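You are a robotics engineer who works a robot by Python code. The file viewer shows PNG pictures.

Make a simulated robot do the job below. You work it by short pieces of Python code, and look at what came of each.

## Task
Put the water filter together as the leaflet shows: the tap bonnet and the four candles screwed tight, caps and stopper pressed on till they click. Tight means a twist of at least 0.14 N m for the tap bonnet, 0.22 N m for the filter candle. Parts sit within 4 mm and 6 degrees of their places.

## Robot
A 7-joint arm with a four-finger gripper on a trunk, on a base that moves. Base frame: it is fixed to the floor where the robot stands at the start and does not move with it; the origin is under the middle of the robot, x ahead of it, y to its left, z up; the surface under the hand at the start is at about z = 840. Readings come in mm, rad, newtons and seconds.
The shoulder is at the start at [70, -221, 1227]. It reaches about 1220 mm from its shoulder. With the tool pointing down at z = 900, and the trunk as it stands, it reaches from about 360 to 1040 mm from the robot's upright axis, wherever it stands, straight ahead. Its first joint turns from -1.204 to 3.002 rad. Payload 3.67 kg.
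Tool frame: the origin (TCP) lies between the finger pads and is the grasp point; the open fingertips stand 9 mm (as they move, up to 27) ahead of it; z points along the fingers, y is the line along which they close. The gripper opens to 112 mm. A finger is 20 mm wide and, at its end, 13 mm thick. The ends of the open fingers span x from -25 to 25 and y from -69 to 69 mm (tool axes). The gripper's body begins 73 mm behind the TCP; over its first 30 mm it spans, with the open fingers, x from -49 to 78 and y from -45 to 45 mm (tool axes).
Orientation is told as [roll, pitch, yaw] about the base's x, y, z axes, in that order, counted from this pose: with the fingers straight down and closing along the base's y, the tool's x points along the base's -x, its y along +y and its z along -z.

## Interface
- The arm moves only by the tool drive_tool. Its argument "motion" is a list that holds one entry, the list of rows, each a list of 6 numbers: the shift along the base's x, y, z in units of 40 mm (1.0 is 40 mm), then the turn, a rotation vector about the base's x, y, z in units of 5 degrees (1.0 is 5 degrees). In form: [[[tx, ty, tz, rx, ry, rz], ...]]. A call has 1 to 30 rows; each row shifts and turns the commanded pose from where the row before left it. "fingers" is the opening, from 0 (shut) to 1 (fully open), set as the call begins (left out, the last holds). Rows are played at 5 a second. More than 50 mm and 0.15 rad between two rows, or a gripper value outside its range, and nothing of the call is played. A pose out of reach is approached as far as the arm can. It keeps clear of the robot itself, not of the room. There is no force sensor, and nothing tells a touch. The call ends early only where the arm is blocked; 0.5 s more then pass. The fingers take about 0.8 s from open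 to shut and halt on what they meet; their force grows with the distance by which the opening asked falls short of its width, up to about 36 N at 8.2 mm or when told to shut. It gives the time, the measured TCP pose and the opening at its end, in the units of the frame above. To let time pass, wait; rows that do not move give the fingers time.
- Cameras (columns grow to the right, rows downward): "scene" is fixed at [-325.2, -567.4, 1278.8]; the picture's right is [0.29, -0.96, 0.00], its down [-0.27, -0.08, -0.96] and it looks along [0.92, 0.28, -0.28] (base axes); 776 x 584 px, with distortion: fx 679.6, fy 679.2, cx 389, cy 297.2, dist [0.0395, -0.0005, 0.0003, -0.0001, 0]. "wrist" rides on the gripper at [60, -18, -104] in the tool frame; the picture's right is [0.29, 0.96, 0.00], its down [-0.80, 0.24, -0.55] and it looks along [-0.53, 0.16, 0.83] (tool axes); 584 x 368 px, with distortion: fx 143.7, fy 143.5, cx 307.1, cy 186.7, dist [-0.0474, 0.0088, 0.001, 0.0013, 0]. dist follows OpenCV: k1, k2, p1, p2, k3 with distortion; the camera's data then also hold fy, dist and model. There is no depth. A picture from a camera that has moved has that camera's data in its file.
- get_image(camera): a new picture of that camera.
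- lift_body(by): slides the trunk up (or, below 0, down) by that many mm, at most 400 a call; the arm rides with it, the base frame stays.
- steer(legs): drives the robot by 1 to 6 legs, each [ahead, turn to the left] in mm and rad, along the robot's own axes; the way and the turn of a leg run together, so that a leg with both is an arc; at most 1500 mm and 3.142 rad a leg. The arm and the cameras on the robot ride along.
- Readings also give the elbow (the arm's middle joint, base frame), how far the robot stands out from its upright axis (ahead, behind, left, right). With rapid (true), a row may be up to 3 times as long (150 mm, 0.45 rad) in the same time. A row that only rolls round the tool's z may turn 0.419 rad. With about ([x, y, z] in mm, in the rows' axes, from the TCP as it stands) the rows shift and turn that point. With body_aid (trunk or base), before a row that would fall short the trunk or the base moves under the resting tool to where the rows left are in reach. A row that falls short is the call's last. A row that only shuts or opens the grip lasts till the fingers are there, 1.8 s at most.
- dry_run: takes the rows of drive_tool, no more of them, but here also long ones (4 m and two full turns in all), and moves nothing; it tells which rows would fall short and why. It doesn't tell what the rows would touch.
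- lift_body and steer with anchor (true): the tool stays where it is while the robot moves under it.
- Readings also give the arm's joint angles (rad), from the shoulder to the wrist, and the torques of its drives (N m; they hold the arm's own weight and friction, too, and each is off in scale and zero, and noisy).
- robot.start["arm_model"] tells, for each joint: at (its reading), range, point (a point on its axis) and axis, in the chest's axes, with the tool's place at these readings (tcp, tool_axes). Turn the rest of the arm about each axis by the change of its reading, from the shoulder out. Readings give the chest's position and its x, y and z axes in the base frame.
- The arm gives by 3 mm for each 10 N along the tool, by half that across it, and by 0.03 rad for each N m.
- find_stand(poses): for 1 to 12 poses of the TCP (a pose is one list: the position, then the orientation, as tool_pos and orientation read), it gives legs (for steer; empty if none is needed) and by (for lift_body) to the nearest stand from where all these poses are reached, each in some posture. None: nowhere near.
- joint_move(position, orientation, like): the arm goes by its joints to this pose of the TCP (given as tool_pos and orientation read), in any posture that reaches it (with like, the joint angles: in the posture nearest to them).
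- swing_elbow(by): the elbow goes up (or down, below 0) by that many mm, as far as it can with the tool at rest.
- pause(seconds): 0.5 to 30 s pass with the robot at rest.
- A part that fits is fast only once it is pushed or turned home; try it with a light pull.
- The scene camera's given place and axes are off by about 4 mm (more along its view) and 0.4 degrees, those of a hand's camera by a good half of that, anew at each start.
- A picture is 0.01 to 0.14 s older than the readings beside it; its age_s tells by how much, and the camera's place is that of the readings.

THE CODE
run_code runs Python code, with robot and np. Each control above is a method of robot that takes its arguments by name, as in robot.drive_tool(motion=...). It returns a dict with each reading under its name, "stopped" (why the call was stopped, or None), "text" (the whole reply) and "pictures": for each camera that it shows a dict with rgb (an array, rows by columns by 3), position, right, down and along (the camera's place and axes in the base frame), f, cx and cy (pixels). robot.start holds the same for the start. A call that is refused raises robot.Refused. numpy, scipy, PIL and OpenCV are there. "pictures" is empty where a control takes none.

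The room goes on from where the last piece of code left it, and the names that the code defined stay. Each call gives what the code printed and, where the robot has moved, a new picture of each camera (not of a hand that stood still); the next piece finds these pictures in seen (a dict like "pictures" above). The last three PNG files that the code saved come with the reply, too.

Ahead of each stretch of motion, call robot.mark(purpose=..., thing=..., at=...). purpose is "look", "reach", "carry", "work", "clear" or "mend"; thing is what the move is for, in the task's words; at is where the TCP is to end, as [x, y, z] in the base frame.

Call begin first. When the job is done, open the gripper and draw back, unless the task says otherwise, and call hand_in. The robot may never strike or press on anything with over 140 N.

Request:
begin()

```text
The code runs in /workdir/runs/start0.
time_s: 0.0
tool_pos: [564.9, -292.0, 1151.1]
orientation: [-0.001, -0.001, 0.002]
opening: 112.2
joint angles: [2.902, 0.274, 0.005, 2.199, -0.405, -0.737, 0.244]
joint torques: [22.85, -9.09, 5.28, -10.29, 0.0, 0.33, -0.1]
elbow: [225.4, -361.1, 1703.4]
trunk travel left (down, up): [-675.0, 165.0]
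robot x, y, heading: [-0.4, -3.5, 0.003]
stands out: [629.0, 280.0, 300.0, 438.0]
chest position: [-0.3, -0.1, 1227.4]
chest axes: [[1.0, 0.0, -0.0001], [0.0, 1.0, 0.0004], [0.0001, -0.0004, 1.0]]
at 0 s; pictures: scene, wrist
```

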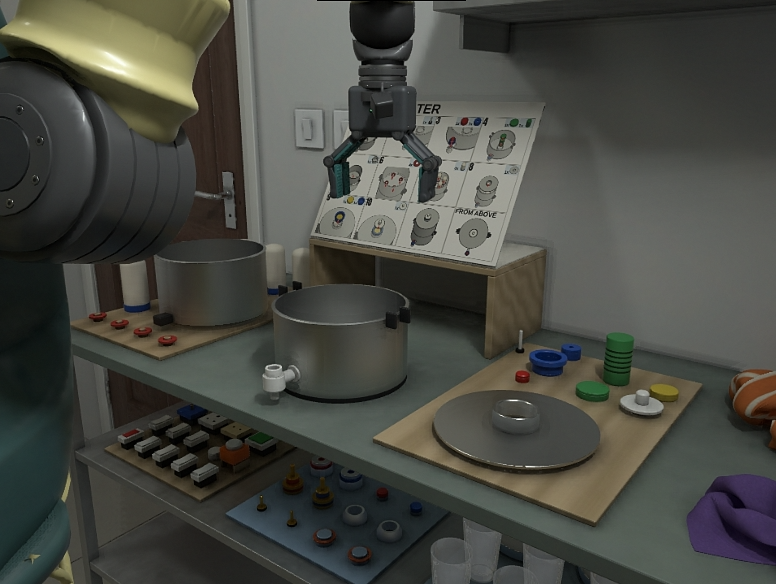

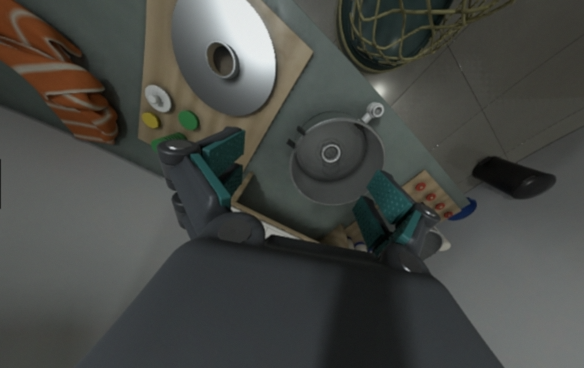

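```python
import cv2, json
from PIL import Image
st=robot.start
print(st.keys())
for k,v in st.items():
    if k!='pictures': print(k, v)
for c,p in st['pictures'].items():
    print(c,{k:(v if k!='rgb' else v.shape) for k,v in p.items()})
def crop(img,x0,y0,x1,y1,s,name):
    a=img[y0:y1,x0:x1]
    a=cv2.resize(a,None,fx=s,fy=s,interpolation=cv2.INTER_CUBIC)
    Image.fromarray(a).save(name)
sc=st['pictures']['scene']['rgb']
crop(sc,300,90,560,280,5,'leaf.png')
crop(sc,420,310,720,480,4,'right.png')
crop(sc,60,220,420,420,4,'left.png')
```

```text
dict_keys(['stopped', 'text', 'time_s', 'tool_pos', 'orientation', 'opening', 'joint angles', 'joint torques', 'elbow', 'trunk travel left (down, up)', 'robot x, y, heading', 'stands out', 'chest position', 'chest axes', 'pictures', 'arm_model'])
stopped None
text time_s: 0.0
tool_pos: [564.9, -292.0, 1151.1]
orientation: [-0.001, -0.001, 0.002]
opening: 112.2
joint angles: [2.902, 0.274, 0.005, 2.199, -0.405, -0.737, 0.244]
joint torques: [22.85, -9.09, 5.28, -10.29, 0.0, 0.33, -0.1]
elbow: [225.4, -361.1, 1703.4]
trunk travel left (down, up): [-675.0, 165.0]
robot x, y, heading: [-0.4, -3.5, 0.003]
stands out: [629.0, 280.0, 300.0, 438.0]
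chest position: [-0.3, -0.1, 1227.4]
chest axes: [[1.0, 0.0, -0.0001], [0.0, 1.0, 0.0004], [0.0001, -0.0004, 1.0]]
time_s 0.0
tool_pos [564.9, -292.0, 1151.1]
orientation [-0.001, -0.001, 0.002]
opening 112.2
joint angles [2.902, 0.274, 0.005, 2.199, -0.405, -0.737, 0.244]
joint torques [22.85, -9.09, 5.28, -10.29, 0.0, 0.33, -0.1]
elbow [225.4, -361.1, 1703.4]
trunk travel left (down, up) [-675.0, 165.0]
robot x, y, heading [-0.4, -3.5, 0.003]
stands out [629.0, 280.0, 300.0, 438.0]
chest position [-0.3, -0.1, 1227.4]
chest axes [[1.0, 0.0, -0.0001], [0.0, 1.0, 0.0004], [0.0001, -0.0004, 1.0]]
arm_model {'at': [2.90301, 0.27454, 0.00559, 2.19877, -0.40509, -0.73723, 0.24417], 'range': [[-1.15192, 2.96706], [-0.40143, 2.56563], [-2.56563, 2.56563], [0.03491, 2.51327], [-2.86234, 2.86234], [-2.00713, 2.00713], [-3.00197, 3.00197]], 'point': [[69.8, -135.7, 0.1], [69.8, -221.0, 0.2], [105.3, -263.3, 146.1], [223.6, -361.7, 478.0], [351.5, -344.5, 387.1], [564.7, -291.2, 145.7], [564.8, -291.2, 90.7]], 'axis': [[0.0, -1.0, 0.0004], [0.9717, -0.0001, -0.2361], [0.2273, -0.2708, 0.9354], [0.0587, 0.9626, 0.2645], [0.6531, 0.1633, -0.7394], [0.2437, -0.9699, 0.001], [0.0015, -0.0007, -1.0]], 'slides': [False, False, False, False, False, False, False], 'tcp': [565.0, -291.3, -75.8], 'tool_axes': [[-1.0, -0.0019, -0.0015], [-0.0019, 1.0, -0.0007], [0.0015, -0.0007, -1.0]]}
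scene {'position': array([-325.2, -567.4, 1278.8]), 'right': array([ 0.2886, -0.9574,  0.    ]), 'down': array([-0.2694, -0.0812, -0.9596]), 'along': array([ 0.9188,  0.277 , -0.2813]), 'f': 679.6, 'cx': 389.0, 'cy': 297.2, 'fy': 679.2, 'dist': array([ 0.0395, -0.0005,  0.0003, -0.0001,  0.    ]), 'model': 'radial', 'age_s': 0.025, 'rgb': (584, 776, 3)}
wrist {'position': array([ 505.7, -311. , 1253.4]), 'right': array([-2.895e-01,  9.571e-01, -3.000e-04]), 'down': array([0.7964, 0.241 , 0.5548]), 'along': array([ 0.5311,  0.1604, -0.832 ]), 'f': 143.7, 'cx': 307.1, 'cy': 186.7, 'fy': 143.5, 'dist': array([-0.0474,  0.0088,  0.001 ,  0.0013,  0.    ]), 'model': 'radial', 'age_s': 0.032, 'rgb': (368, 584, 3)}
at 0 s; pictures: leaf.png, right.png, left.png
```

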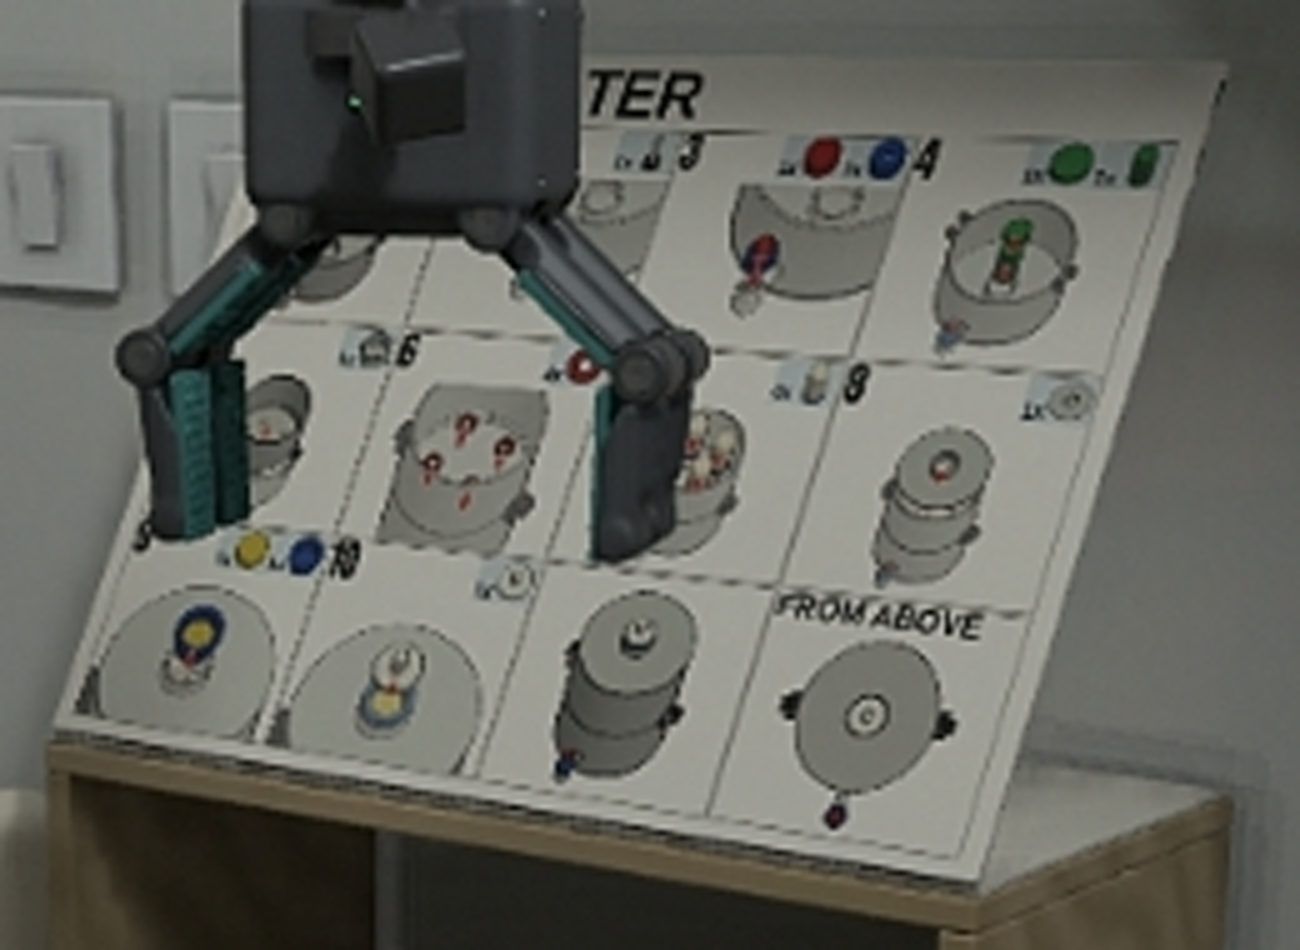

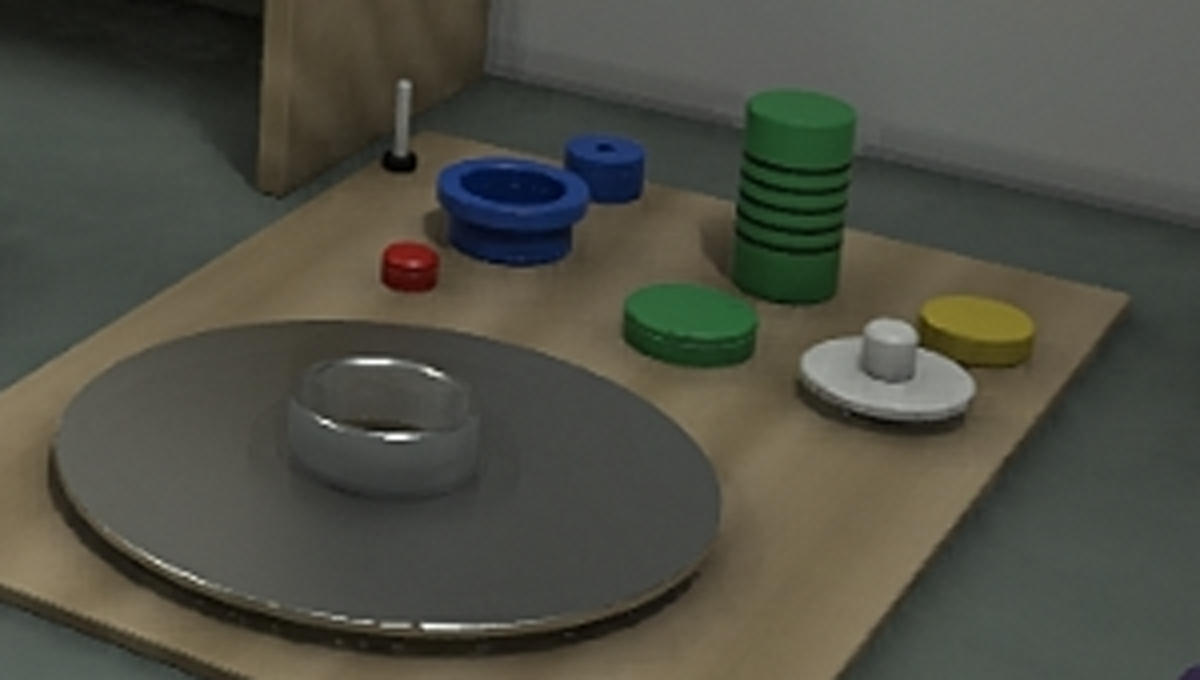

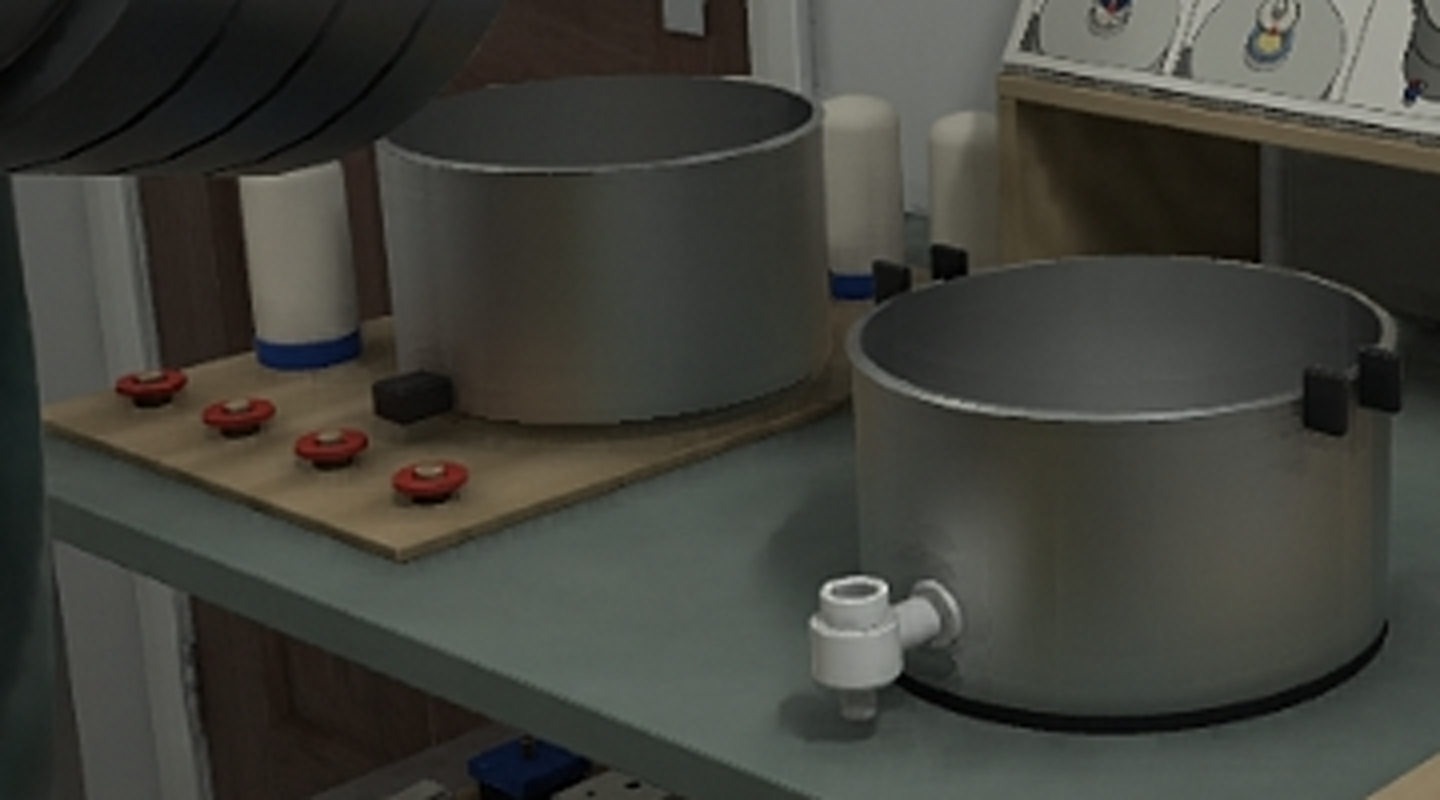

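```python
from scipy.spatial.transform import Rotation as Rot
from scipy.optimize import least_squares
def Kof(p): return np.array([[p['f'],0,p['cx']],[0,p.get('fy',p['f']),p['cy']],[0,0,1.]])
def Rof(p):
    R=np.array([p['right'],p['down'],p['along']],float)
    u,s,vt=np.linalg.svd(R); return u@vt
def proj(p,P):
    P=np.atleast_2d(np.array(P,float))
    c=(P-p['position'])@Rof(p).T
    x=c[:,0]/c[:,2]; y=c[:,1]/c[:,2]
    k1,k2,p1,p2,k3=p['dist']; r2=x*x+y*y
    d=1+k1*r2+k2*r2**2+k3*r2**3
    xd=x*d+2*p1*x*y+p2*(r2+2*x*x); yd=y*d+p1*(r2+2*y*y)+2*p2*x*y
    return np.stack([p['f']*xd+p['cx'],p['fy']*yd+p['cy']],1)
def ray(p,uv):
    uv=np.atleast_2d(np.array(uv,float))
    xd=(uv[:,0]-p['cx'])/p['f']; yd=(uv[:,1]-p['cy'])/p['fy']
    k1,k2,p1,p2,k3=p['dist']; x=xd.copy(); y=yd.copy()
    for i in range(60):
        r2=x*x+y*y; d=1+k1*r2+k2*r2**2+k3*r2**3
        x=0.5*x+0.5*(xd-2*p1*x*y-p2*(r2+2*x*x))/d; y=0.5*y+0.5*(yd-p1*(r2+2*y*y)-2*p2*x*y)/d
    v=np.stack([x,y,np.ones_like(x)],1)@Rof(p)
    return v/np.linalg.norm(v,axis=1,keepdims=True)
def onz(p,uv,z):
    v=ray(p,uv); t=(z-p['position'][2])/v[:,2]
    return p['position']+v*t[:,None]
def tri(obs):
    A=np.zeros((3,3)); b=np.zeros(3); vs=[]
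    for p,uv in obs:
        v=ray(p,uv)[0]; M=np.eye(3)-np.outer(v,v); A+=M; b+=M@p['position']; vs.append((M,p['position']))
    X=np.linalg.solve(A,b)
    return X,[round(float(np.linalg.norm(M@(X-o))),2) for M,o in vs]
def grab(cam,n=8):
    ims=[]
    for i in range(n):
        r=robot.get_image(camera=cam); p=r['pictures'][cam]; ims.append(p['rgb'].astype(np.float32))
    q=dict(p); q['rgb']=np.mean(ims,0); q['tool_pos']=r.get('tool_pos'); q['orientation']=r.get('orientation')
    return q
def show(p,x0,y0,x1,y1,s,name,gamma=0.8,curves=None,grid=None):
    img=p['rgb'] if isinstance(p,dict) else p
    x0=max(0,int(x0));y0=max(0,int(y0));x1=int(x1);y1=int(y1)
    a=img[y0:y1,x0:x1].astype(np.float32)
    a=cv2.resize(a,None,fx=s,fy=s,interpolation=cv2.INTER_CUBIC)
    a=(255*np.clip(a/255,0,1)**gamma).astype(np.uint8).copy()
    if curves is not None:
        for c,col in curves:
            q=((np.atleast_2d(c)-[x0,y0]+0.5)*s-0.5)
            for u,v in q:
                if abs(u)<1e4 and abs(v)<1e4: cv2.circle(a,(int(round(u)),int(round(v))),1,col,-1)
    if grid:
        for x in range((x0//grid+1)*grid,x1,grid):
            u=int((x-x0+0.5)*s); cv2.line(a,(u,0),(u,8),(255,255,0),1); cv2.putText(a,str(x),(u-12,20),0,0.4,(255,255,0),1)
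        for y in range((y0//grid+1)*grid,y1,grid):
            v=int((y-y0+0.5)*s); cv2.line(a,(0,v),(8,v),(255,255,0),1); cv2.putText(a,str(y),(10,v+4),0,0.4,(255,255,0),1)
    if name: Image.fromarray(a).save(name)
    return a
S0=grab('scene',16); W0=grab('wrist',16)
print(S0['tool_pos'], W0['position'])
show(S0,300,90,560,280,6,'leaf.png')
show(W0,120,0,480,260,4,'w.png',grid=20)
```

```text
None [ 505.7 -311.  1253.4]
at 0 s; pictures: leaf.png, w.png
```

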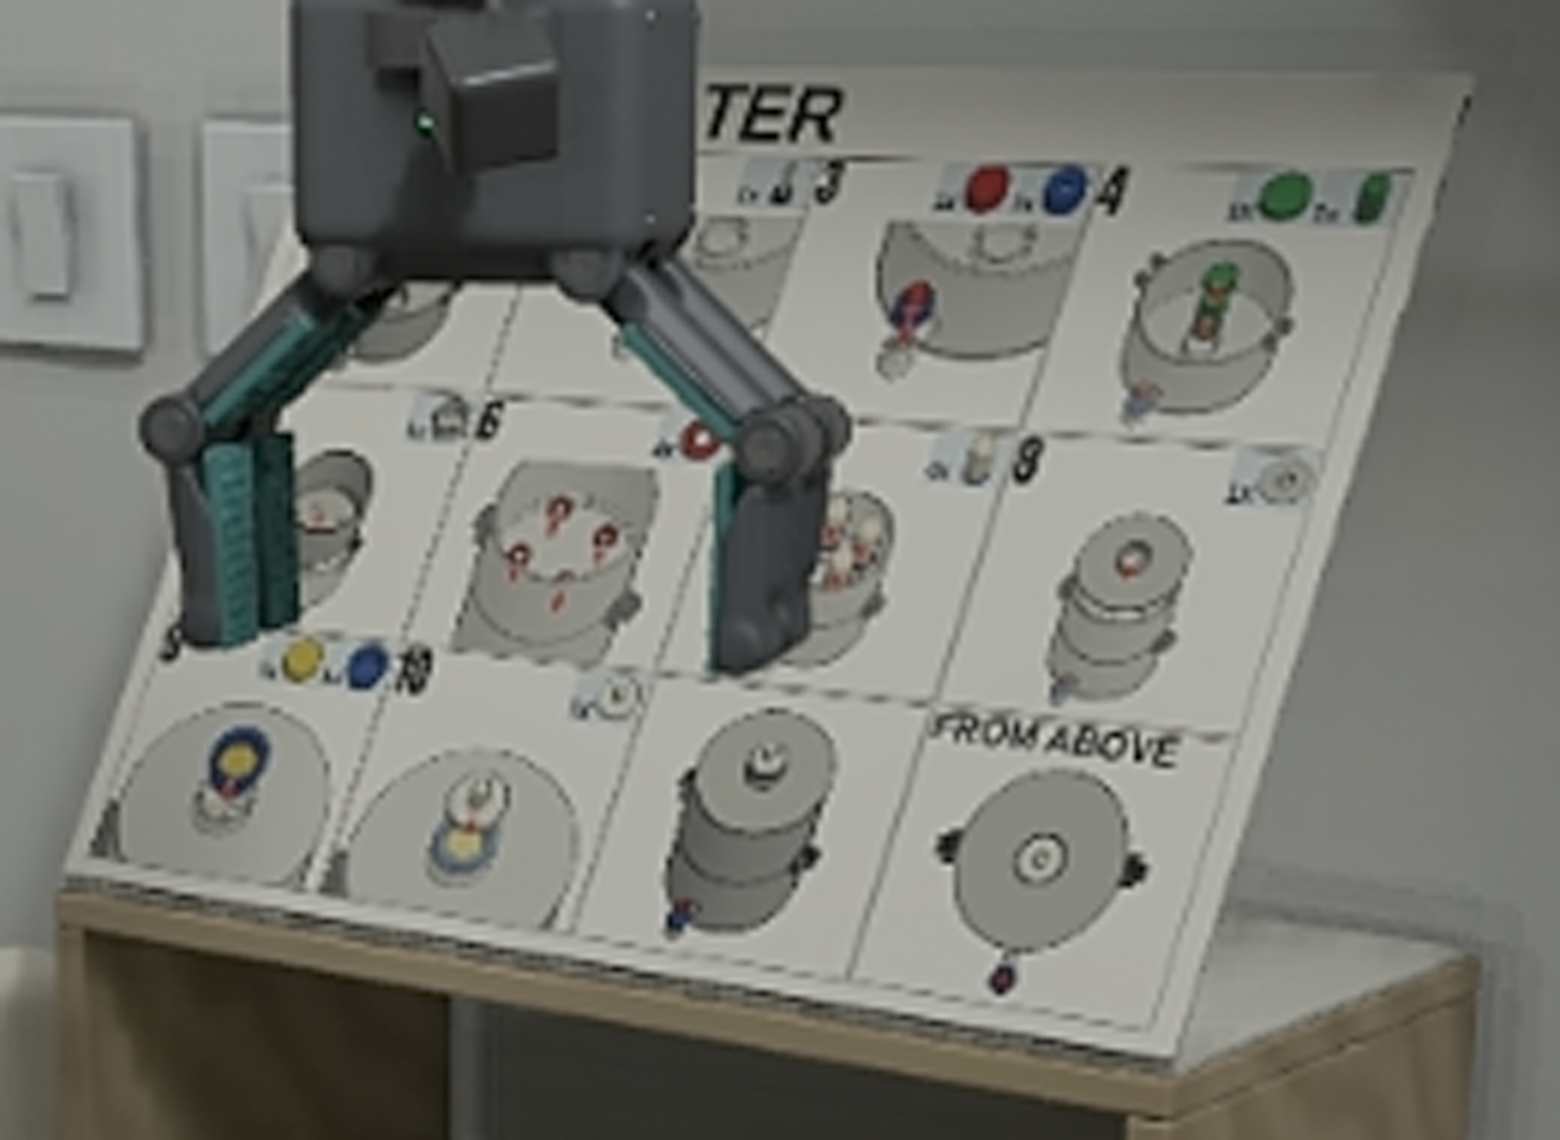

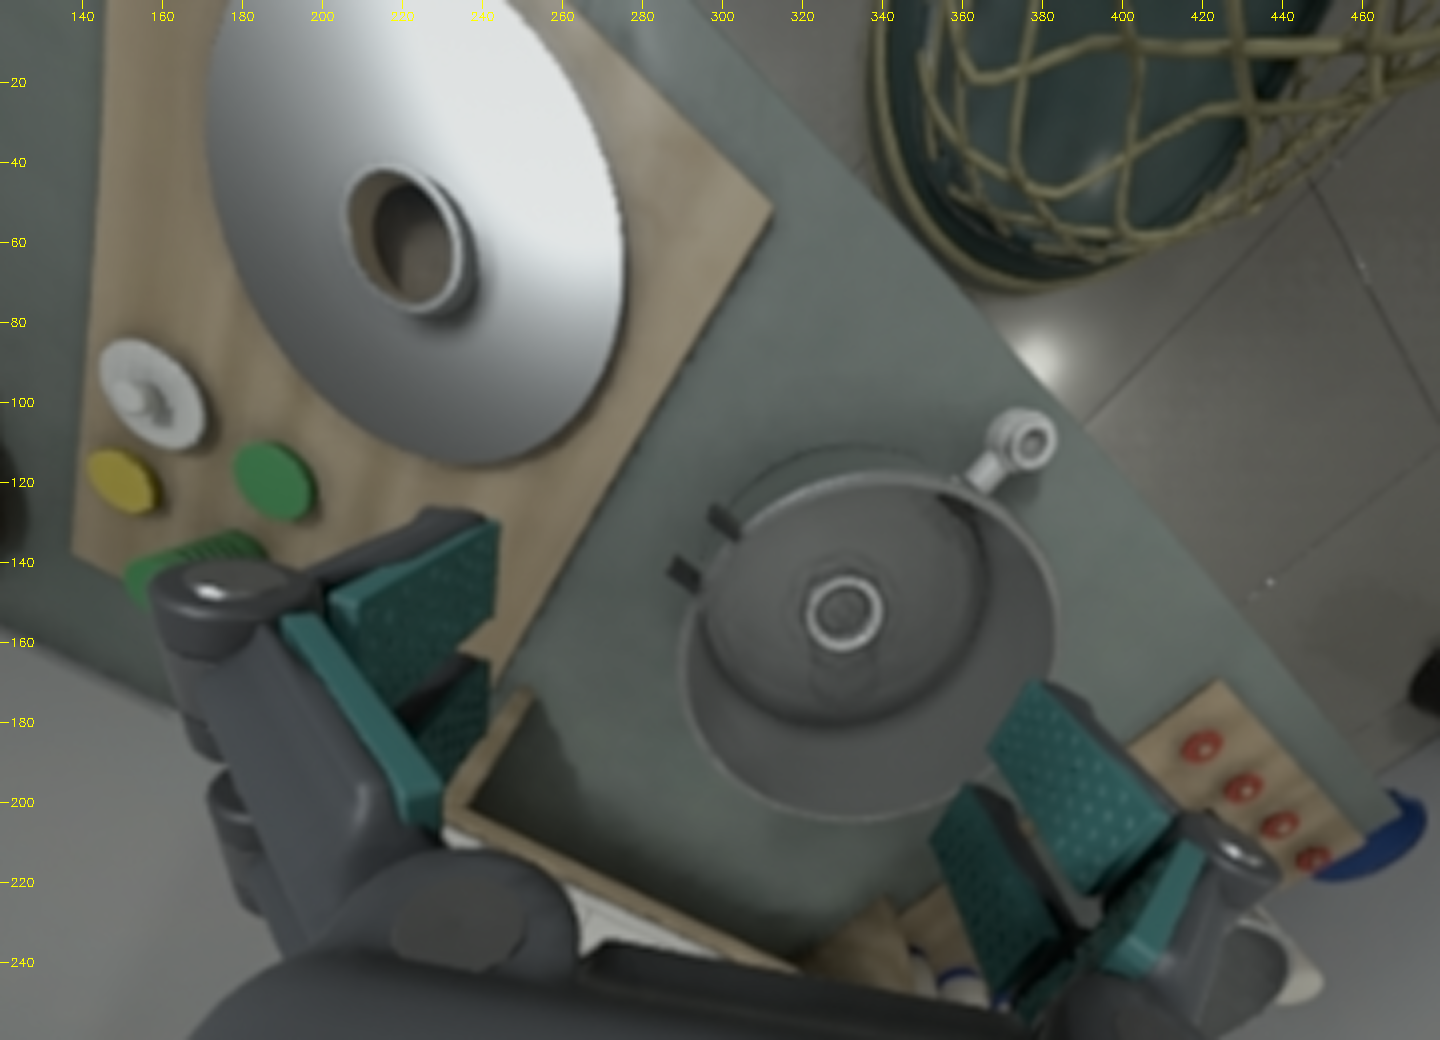

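```python
def c2p(u,v,x0,y0,s): return ((u+0.5)/s-0.5+x0,(v+0.5)/s-0.5+y0)
L=lambda u,v:c2p(u,v,60,220,4); Rr=lambda u,v:c2p(u,v,420,310,4); Ww=lambda u,v:c2p(u,v,120,0,4)
for n,a,b in [('tap',L(853,590),Ww(1033,442)),('lidneck',Rr(384,397),Ww(403,238)),('gcap',Rr(691,313),Ww(272,480)),('yellow',Rr(976,320),Ww(120,481)),('stopper knob',Rr(890,333),Ww(131,398)),
   ('board corner',(373.5,438.5),Ww(773,207)),('board2',Rr(1130,294),Ww(72,552)),('washer',L(430,472),Ww(1206,749)),('washer2',L(331,438),Ww(1245,789)),('lboard',L(403,553),Ww(1218,680)),('lug',L(1330,369),Ww(718,515))]:
    print(n,tri([(S0,a),(W0,b)]))
show(S0,490,315,690,425,7,'r.png',grid=10)
show(S0,250,345,320,415,14,'tap.png',grid=10)
show(S0,0,0,776,584,2,'all.png',grid=50)
```

```text
tap (array([ 489.51989855, -152.92844088,  910.09298946]), [3.52, 3.52])
lidneck (array([ 497.32651482, -491.86386813,  890.31217647]), [0.46, 0.46])
gcap (array([ 642.76706058, -586.08221877,  869.91862364]), [0.6, 0.6])
yellow (array([ 670.59900485, -685.05927778,  868.51134069]), [0.4, 0.4])
stopper knob (array([ 612.85751721, -651.33307452,  883.65740428]), [0.61, 0.61])
board corner (array([ 429.21713742, -320.52602929,  855.57301821]), [1.43, 1.43])
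board2 (array([ 737.35080293, -744.83561492,  858.01785144]), [1.31, 1.31])
washer (array([641.7040747 , 126.15162105, 871.89685512]), [4.44, 4.44])
washer2 (array([666.44285788, 193.1050947 , 871.58542618]), [5.87, 5.87])
lboard (array([589.66707919, 105.62360413, 856.18264157]), [4.14, 4.14])
lug (array([ 560.66323638, -307.12045729,  986.43841158]), [2.04, 2.04])
at 0 s; pictures: r.png, tap.png, all.png
```

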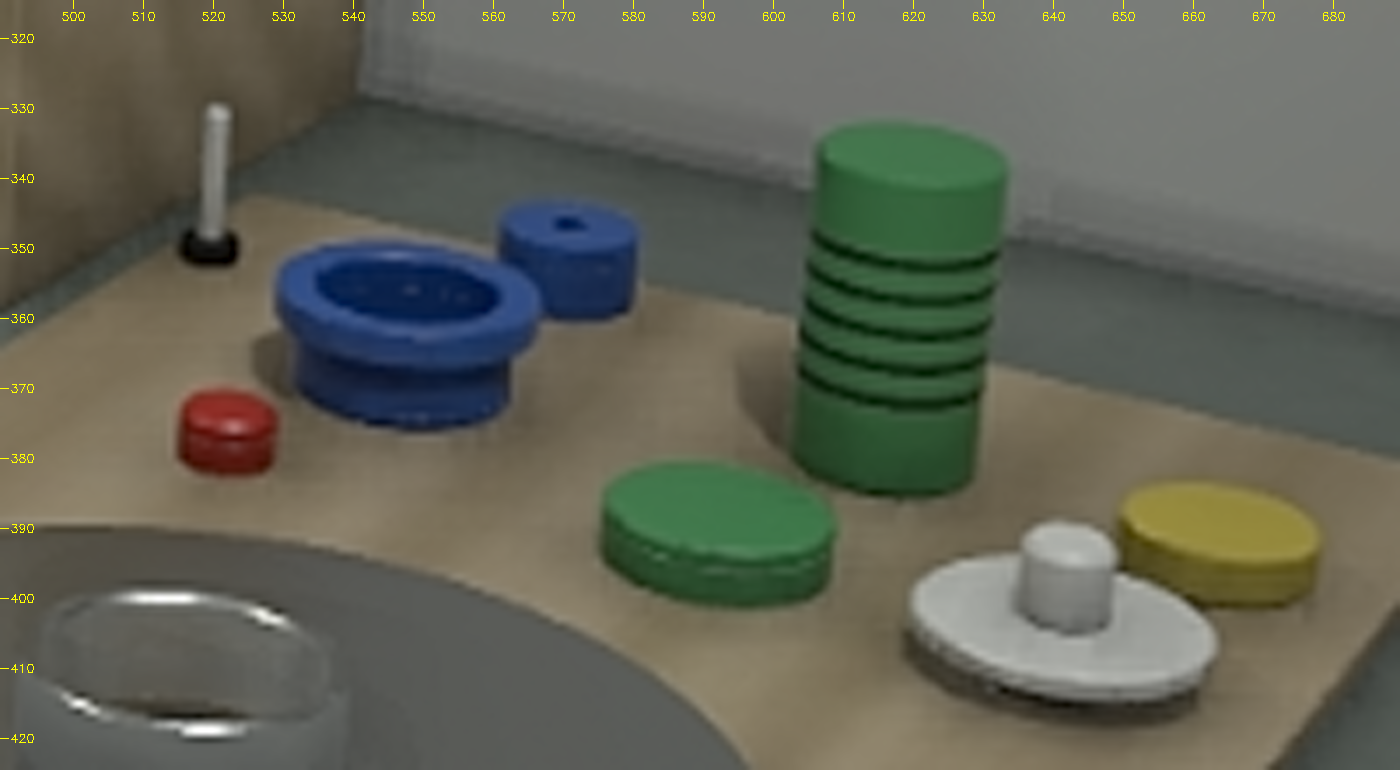

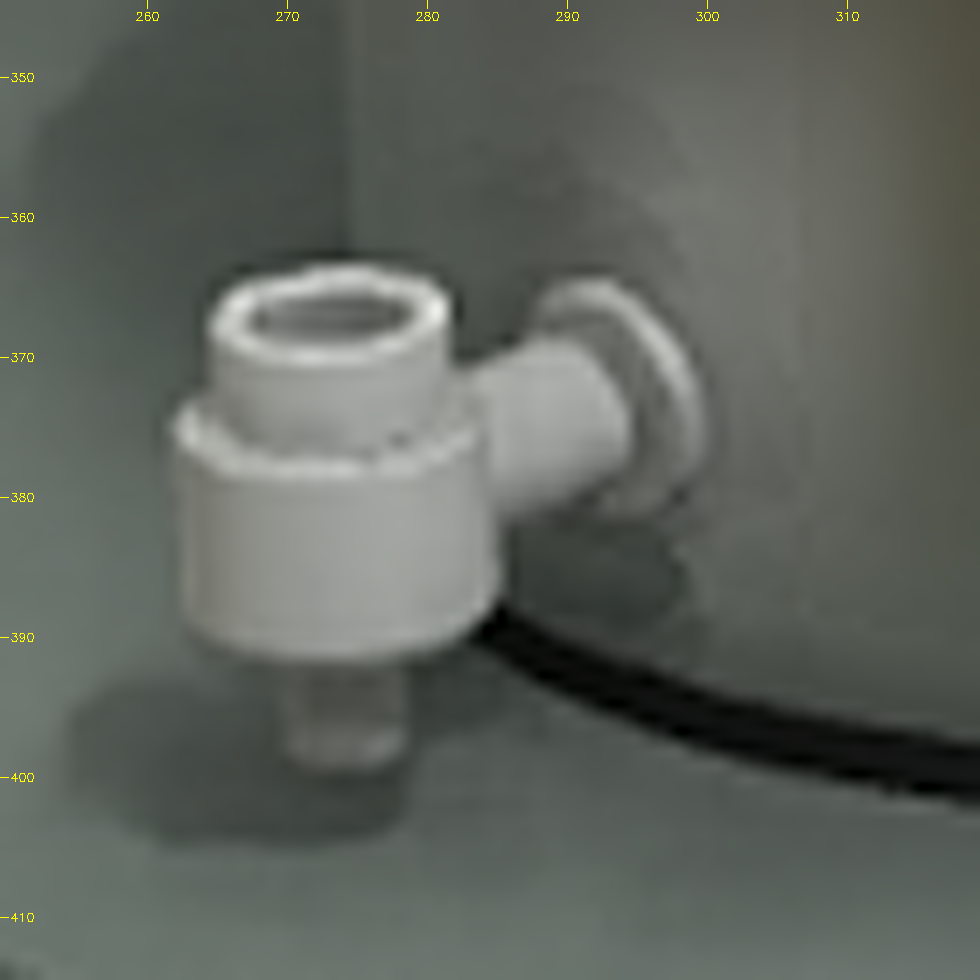

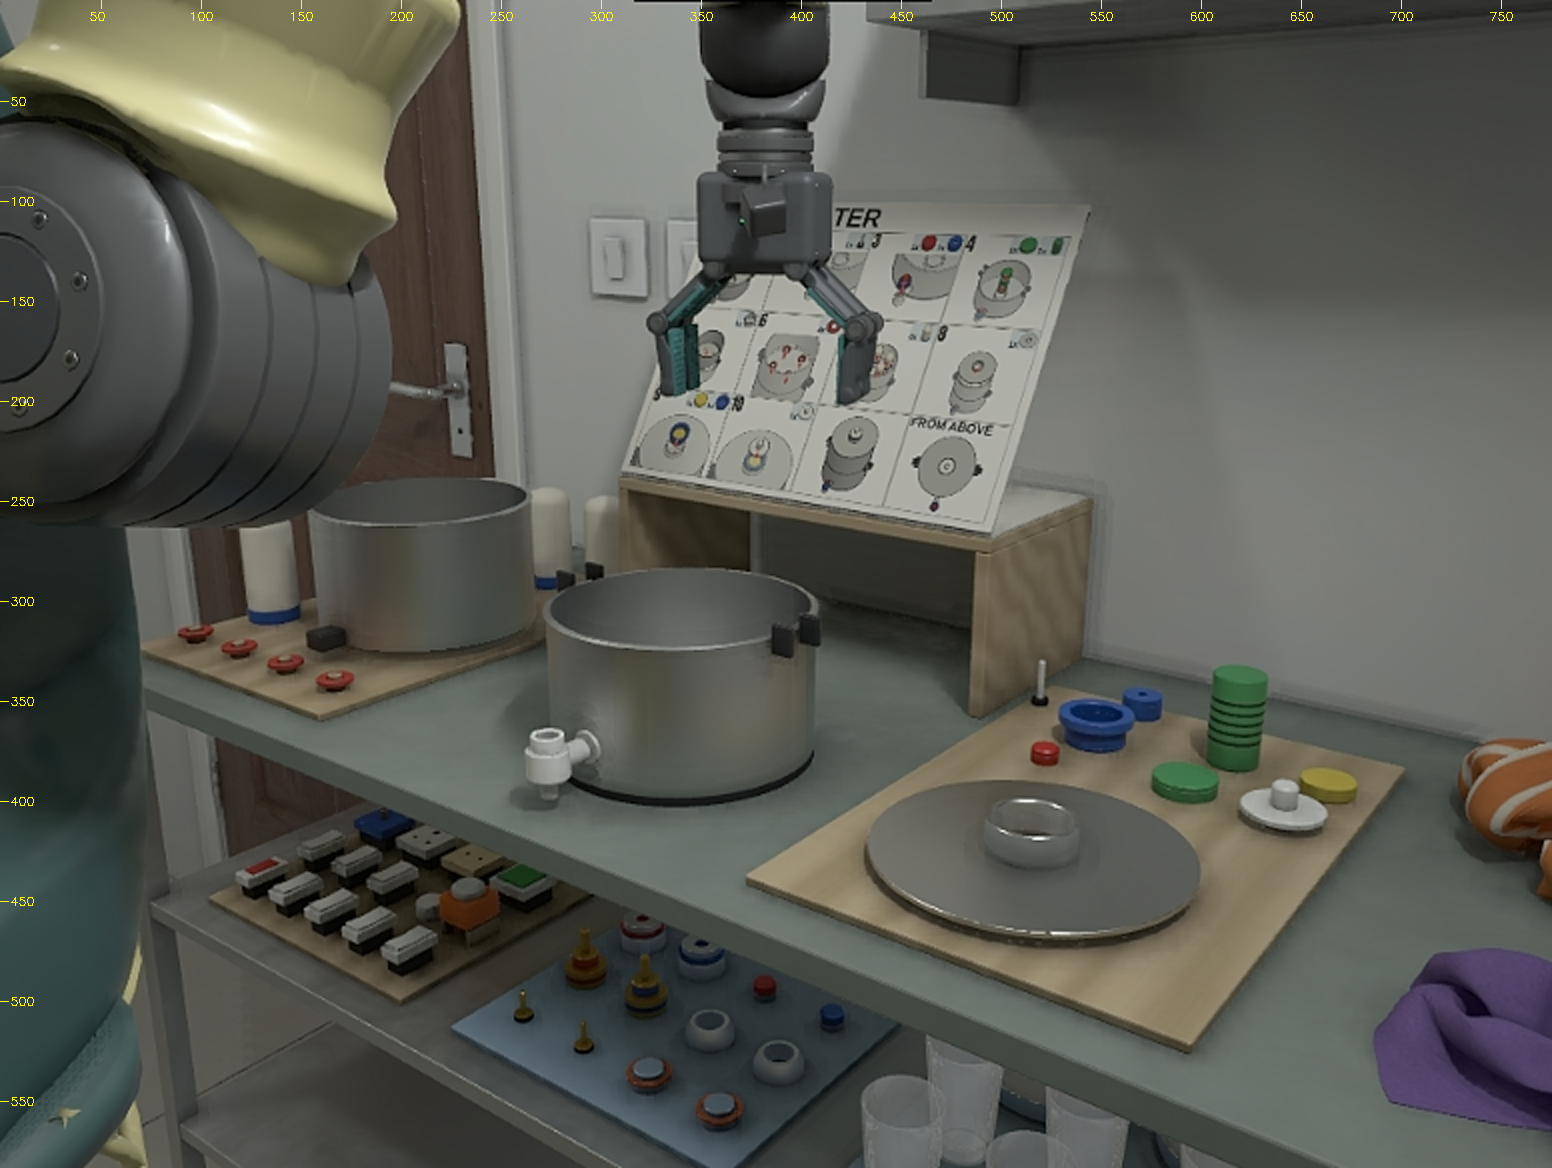

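```python
np.set_printoptions(precision=1,suppress=True,linewidth=160)
zt=847
A=lambda u,v:c2p(u,v,0,0,2)
w=onz(S0,[A(1085,657),A(1470,742)],zt); print('wall',w)
e=onz(S0,[A(150,690),A(1420,1160)],zt); print('edge',e)
d=(w[1]-w[0]); d/=np.linalg.norm(d); print(np.degrees(np.arctan2(d[1],d[0])))
n=np.array([-d[1],d[0],0]); print('n',n*100)
def onplane(p,uv,P,n):
    v=ray(p,uv); t=((P-p['position'])@n)/(v@n); return p['position']+v*t[:,None]
b=onplane(S0,[A(1017,104),A(1019,46),A(1550,17)],w[0],n); print('bracket at wall',b)
print('shelf corner', onz(S0,[A(868,20),A(922,30)],b[1][2]))
print('stand foot',onz(S0,[A(972,714),A(1082,658)],zt))
f=onz(S0,[A(972,714)],zt)[0]
print('stand top',onplane(S0,[A(985,540),A(620,482)],f,n))
print('leaflet top',onplane(S0,[A(1090,206)],w[0]-n*10,n))
zb=855
R7=lambda u,v:c2p(u,v,490,315,7)
def cyl(p,ul,ur,vb,vt,zb):
    # ul, ur: left/right at base centre row, vb base centre row; vt top centre row
    a=onz(p,[ul,ur],zb); c=a.mean(0); 
    return c,np.linalg.norm(a[0]-a[1])
for nme,l,r,t in [('stem',R7(179,253),R7(239,253),R7(219,108)),('bonnet',R7(496,296),R7(634,300),R7(569,224)),('red',R7(178,452),R7(276,456),R7(228,412)),('ring',R7(294,383),R7(511,393),R7(409,290)),('gcap',R7(600,550),R7(831,562),R7(718,510)),('cart',R7(794,455),R7(975,468),R7(913,156)),('yellow',R7(1115,558),R7(1317,572),R7(1220,521))]:
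    a=onz(S0,[l,r],zb); c=a.mean(0); v=c-S0['position']; v[2]=0; v/=np.linalg.norm(v)
    T=onplane(S0,[t],c,v)[0]
    print(nme,c,'dia',round(np.linalg.norm(a[0]-a[1]),1),'top',T,'h',round(T[2]-zb,1))
print(robot.dry_run(motion=[[[5,-4,-6,0,0,0]]])['text'])
```

```text
wall [[ 965.1 -490.6  847. ]
 [ 838.6 -807.8  847. ]]
edge [[ 627.8  314.2  847. ]
 [ 278.3 -696.4  847. ]]
-111.7405350503358
n [ 92.9 -37.    0. ]
bracket at wall [[1003.6 -393.9 1357.9]
 [1004.  -393.  1406.7]
 [ 847.2 -786.3 1396.4]]
shelf corner [[ 775.7 -307.1 1406.7]
 [ 853.4 -333.9 1406.7]]
stand foot [[ 781.3 -409.4  847. ]
 [ 961.2 -488.1  847. ]]
stand top [[ 779.3 -414.3 1003.6]
 [ 937.6  -17.4  998.2]]
leaflet top [[ 963.3 -468.1 1269.2]]
stem [ 806.6 -463.9  855. ] dia 14.9 top [ 806.7 -464.3  893.2] h 38.2
bonnet [ 800.9 -549.8  855. ] dia 32.8 top [ 800.9 -549.4  874.1] h 19.1
red [ 680.4 -481.8  855. ] dia 21.6 top [ 680.4 -481.6  865.1] h 10.1
ring [ 731.2 -516.4  855. ] dia 49.1 top [ 731.2 -516.4  879.2] h 24.2
gcap [ 655.7 -586.6  855. ] dia 47.5 top [ 655.7 -586.4  865.5] h 10.5
cart [ 719.2 -621.7  855. ] dia 38.3 top [ 719.2 -621.4  927. ] h 72.0
yellow [ 682.3 -687.1  855. ] dia 40.1 top [ 682.3 -686.9  865. ] h 10.0
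every row is in reach
at 0 s; pictures: scene, wrist
```

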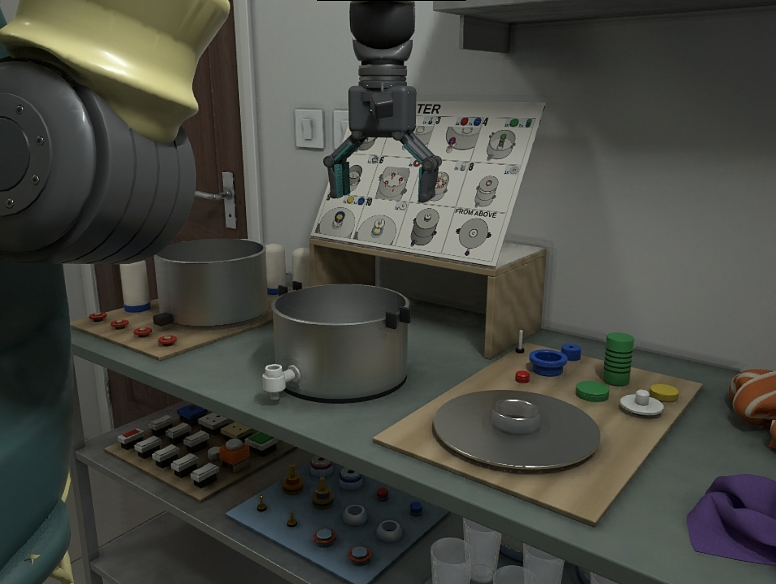

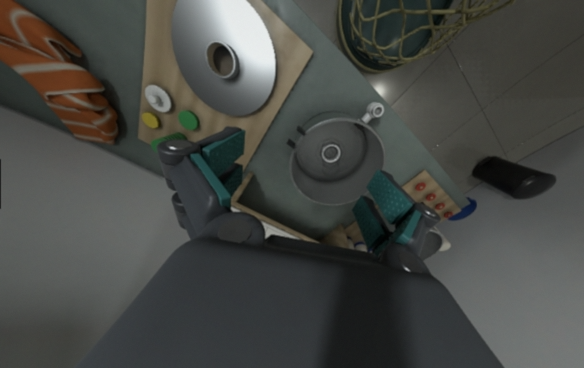

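```python
R0=np.diag([-1.,1,-1])
def Rt(yaw,tilt=0,roll=0): return Rot.from_euler('xyz',[roll,-tilt,yaw],degrees=True).as_matrix()@R0
def Rori(o): return Rot.from_euler('xyz',o).as_matrix()@R0
def oriof(R): return Rot.from_matrix(R@R0).as_euler('xyz')
class G: pass
g=G(); g.P=np.array(st['tool_pos'],float); g.R=Rt(0); g.last=st; g.open=112
def plan(way,step=30,dstep=7,ease=True,P0=None,Rs=None,minrows=1):
    # way: list of (P,R); returns list of poses along a rounded path
    pts=[(g.P if P0 is None else P0,g.R if Rs is None else Rs)]+[(np.array(p,float),r) for p,r in way]
    cost=[max(np.linalg.norm(b[0]-a[0])/step,np.degrees(Rot.from_matrix(b[1]@a[1].T).magnitude())/dstep,1e-6) for a,b in zip(pts,pts[1:])]
    T=sum(cost); cum=np.r_[0,np.cumsum(cost)]
    if ease and T>2:
        n=int(np.ceil(T+1.2)); w=np.ones(n); w[0]=0.5; w[-1]=0.3 
    else:
        n=max(minrows,int(np.ceil(T-1e-6))); w=np.ones(n)
    s=np.cumsum(w)/w.sum()*T
    out=[]
    for x in s:
        i=min(len(cost)-1,max(0,np.searchsorted(cum,x-1e-9)-1)); f=min(1,(x-cum[i])/cost[i])
        a,b=pts[i],pts[i+1]
        out.append((a[0]+(b[0]-a[0])*f,Rot.from_rotvec(Rot.from_matrix(b[1]@a[1].T).as_rotvec()*f).as_matrix()@a[1]))
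    return out
def rows_of(poses,P=None,R=None):
    P=g.P if P is None else P; R=g.R if R is None else R; rows=[]
    for p,r in poses:
        rows.append([float(x) for x in np.r_[(p-P)/40,np.degrees(Rot.from_matrix(r@R.T).as_rotvec())/5]]); P,R=p,r
    return rows
def rep(r):
    P=np.array(r['tool_pos']); R=Rori(r['orientation'])
    e=np.degrees(Rot.from_matrix(R@g.R.T).as_rotvec())
    print('t',r['time_s'],'pos',P,'err',P-g.P,'rot err',np.round(e,2).tolist(),'open',r['opening'],'stopped',r['stopped'])
    print('   q',r['joint angles'],'tq',r['joint torques'],'elbow',r['elbow'],'chest z',r['chest position'][2])
LOG=[]
def play(poses,fingers=None,quiet=False,**kw):
    r=None
    for i in range(0,len(poses),30):
        ch=poses[i:i+30]; a=dict(motion=[rows_of(ch)],**kw)
        if fingers is not None: a['fingers']=float(np.clip(fingers/112,0,1)); g.open=fingers
        r=robot.drive_tool(**a); g.P,g.R=ch[-1]; g.last=r
        LOG.append({k:v for k,v in r.items() if k!='pictures'}|{'cP':g.P.copy(),'cR':g.R.copy()})
        if r['stopped']: print(r['text']); break
    if not quiet: rep(r)
    return r
def move(way,fingers=None,step=30,dstep=7,**kw): return play(plan(way,step,dstep),fingers,**kw)
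def dry(way,step=45,dstep=8):
    print(robot.dry_run(motion=[rows_of([(np.array(p,float),r) for p,r in way])])['text'])
def grip(w,quiet=False): return play([(g.P,g.R)],w,quiet)
PICS={}
def snap(name,n=8):
    s=grab('scene',n); w=grab('wrist',n)
    for q in (s,w): q['tool_pos']=np.array(g.last['tool_pos']); q['orientation']=g.last['orientation']; q['opening']=g.last['opening']; q['cP']=g.P.copy(); q['cR']=g.R.copy()
    s['cam']='scene'; w['cam']='wrist'; s['name']='S'+name; w['name']='W'+name
    PICS['S'+name]=s; PICS['W'+name]=w
    return s,w
for q,c,nm in ((S0,'scene','S0'),(W0,'wrist','W0')):
    q['tool_pos']=np.array(st['tool_pos']); q['orientation']=st['orientation']; q['opening']=112.2; q['cam']=c; q['name']=nm; q['cP']=g.P.copy(); q['cR']=g.R.copy(); PICS[nm]=q
way=[([690,-500,1040],Rt(35,8))]
dry(way+[([790,-490,900],Rt(70,15))])
robot.mark(purpose='reach',thing='tap stem',at=[800,-475,905])
r=move(way)
S1,W1=snap('1',12)
show(S1,300,90,560,280,6,'leaf.png')
show(W1,100,0,500,260,4,'w.png',grid=20)
```

```text
every row is in reach
t 3.2 pos [ 690.7 -500.2 1039.1] err [ 0.7 -0.2 -0.9] rot err [-0.06, -0.21, -0.02] open 112.2 stopped None
   q [2.649, 0.719, -0.037, 1.841, -0.757, -0.731, -0.468] tq [29.82, -23.0, 11.22, -7.6, 0.07, 0.55, -0.04] elbow [285.6, -560.2, 1551.2] chest z 1227.4
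at 3 s; pictures: scene, wrist, leaf.png, w.png
```

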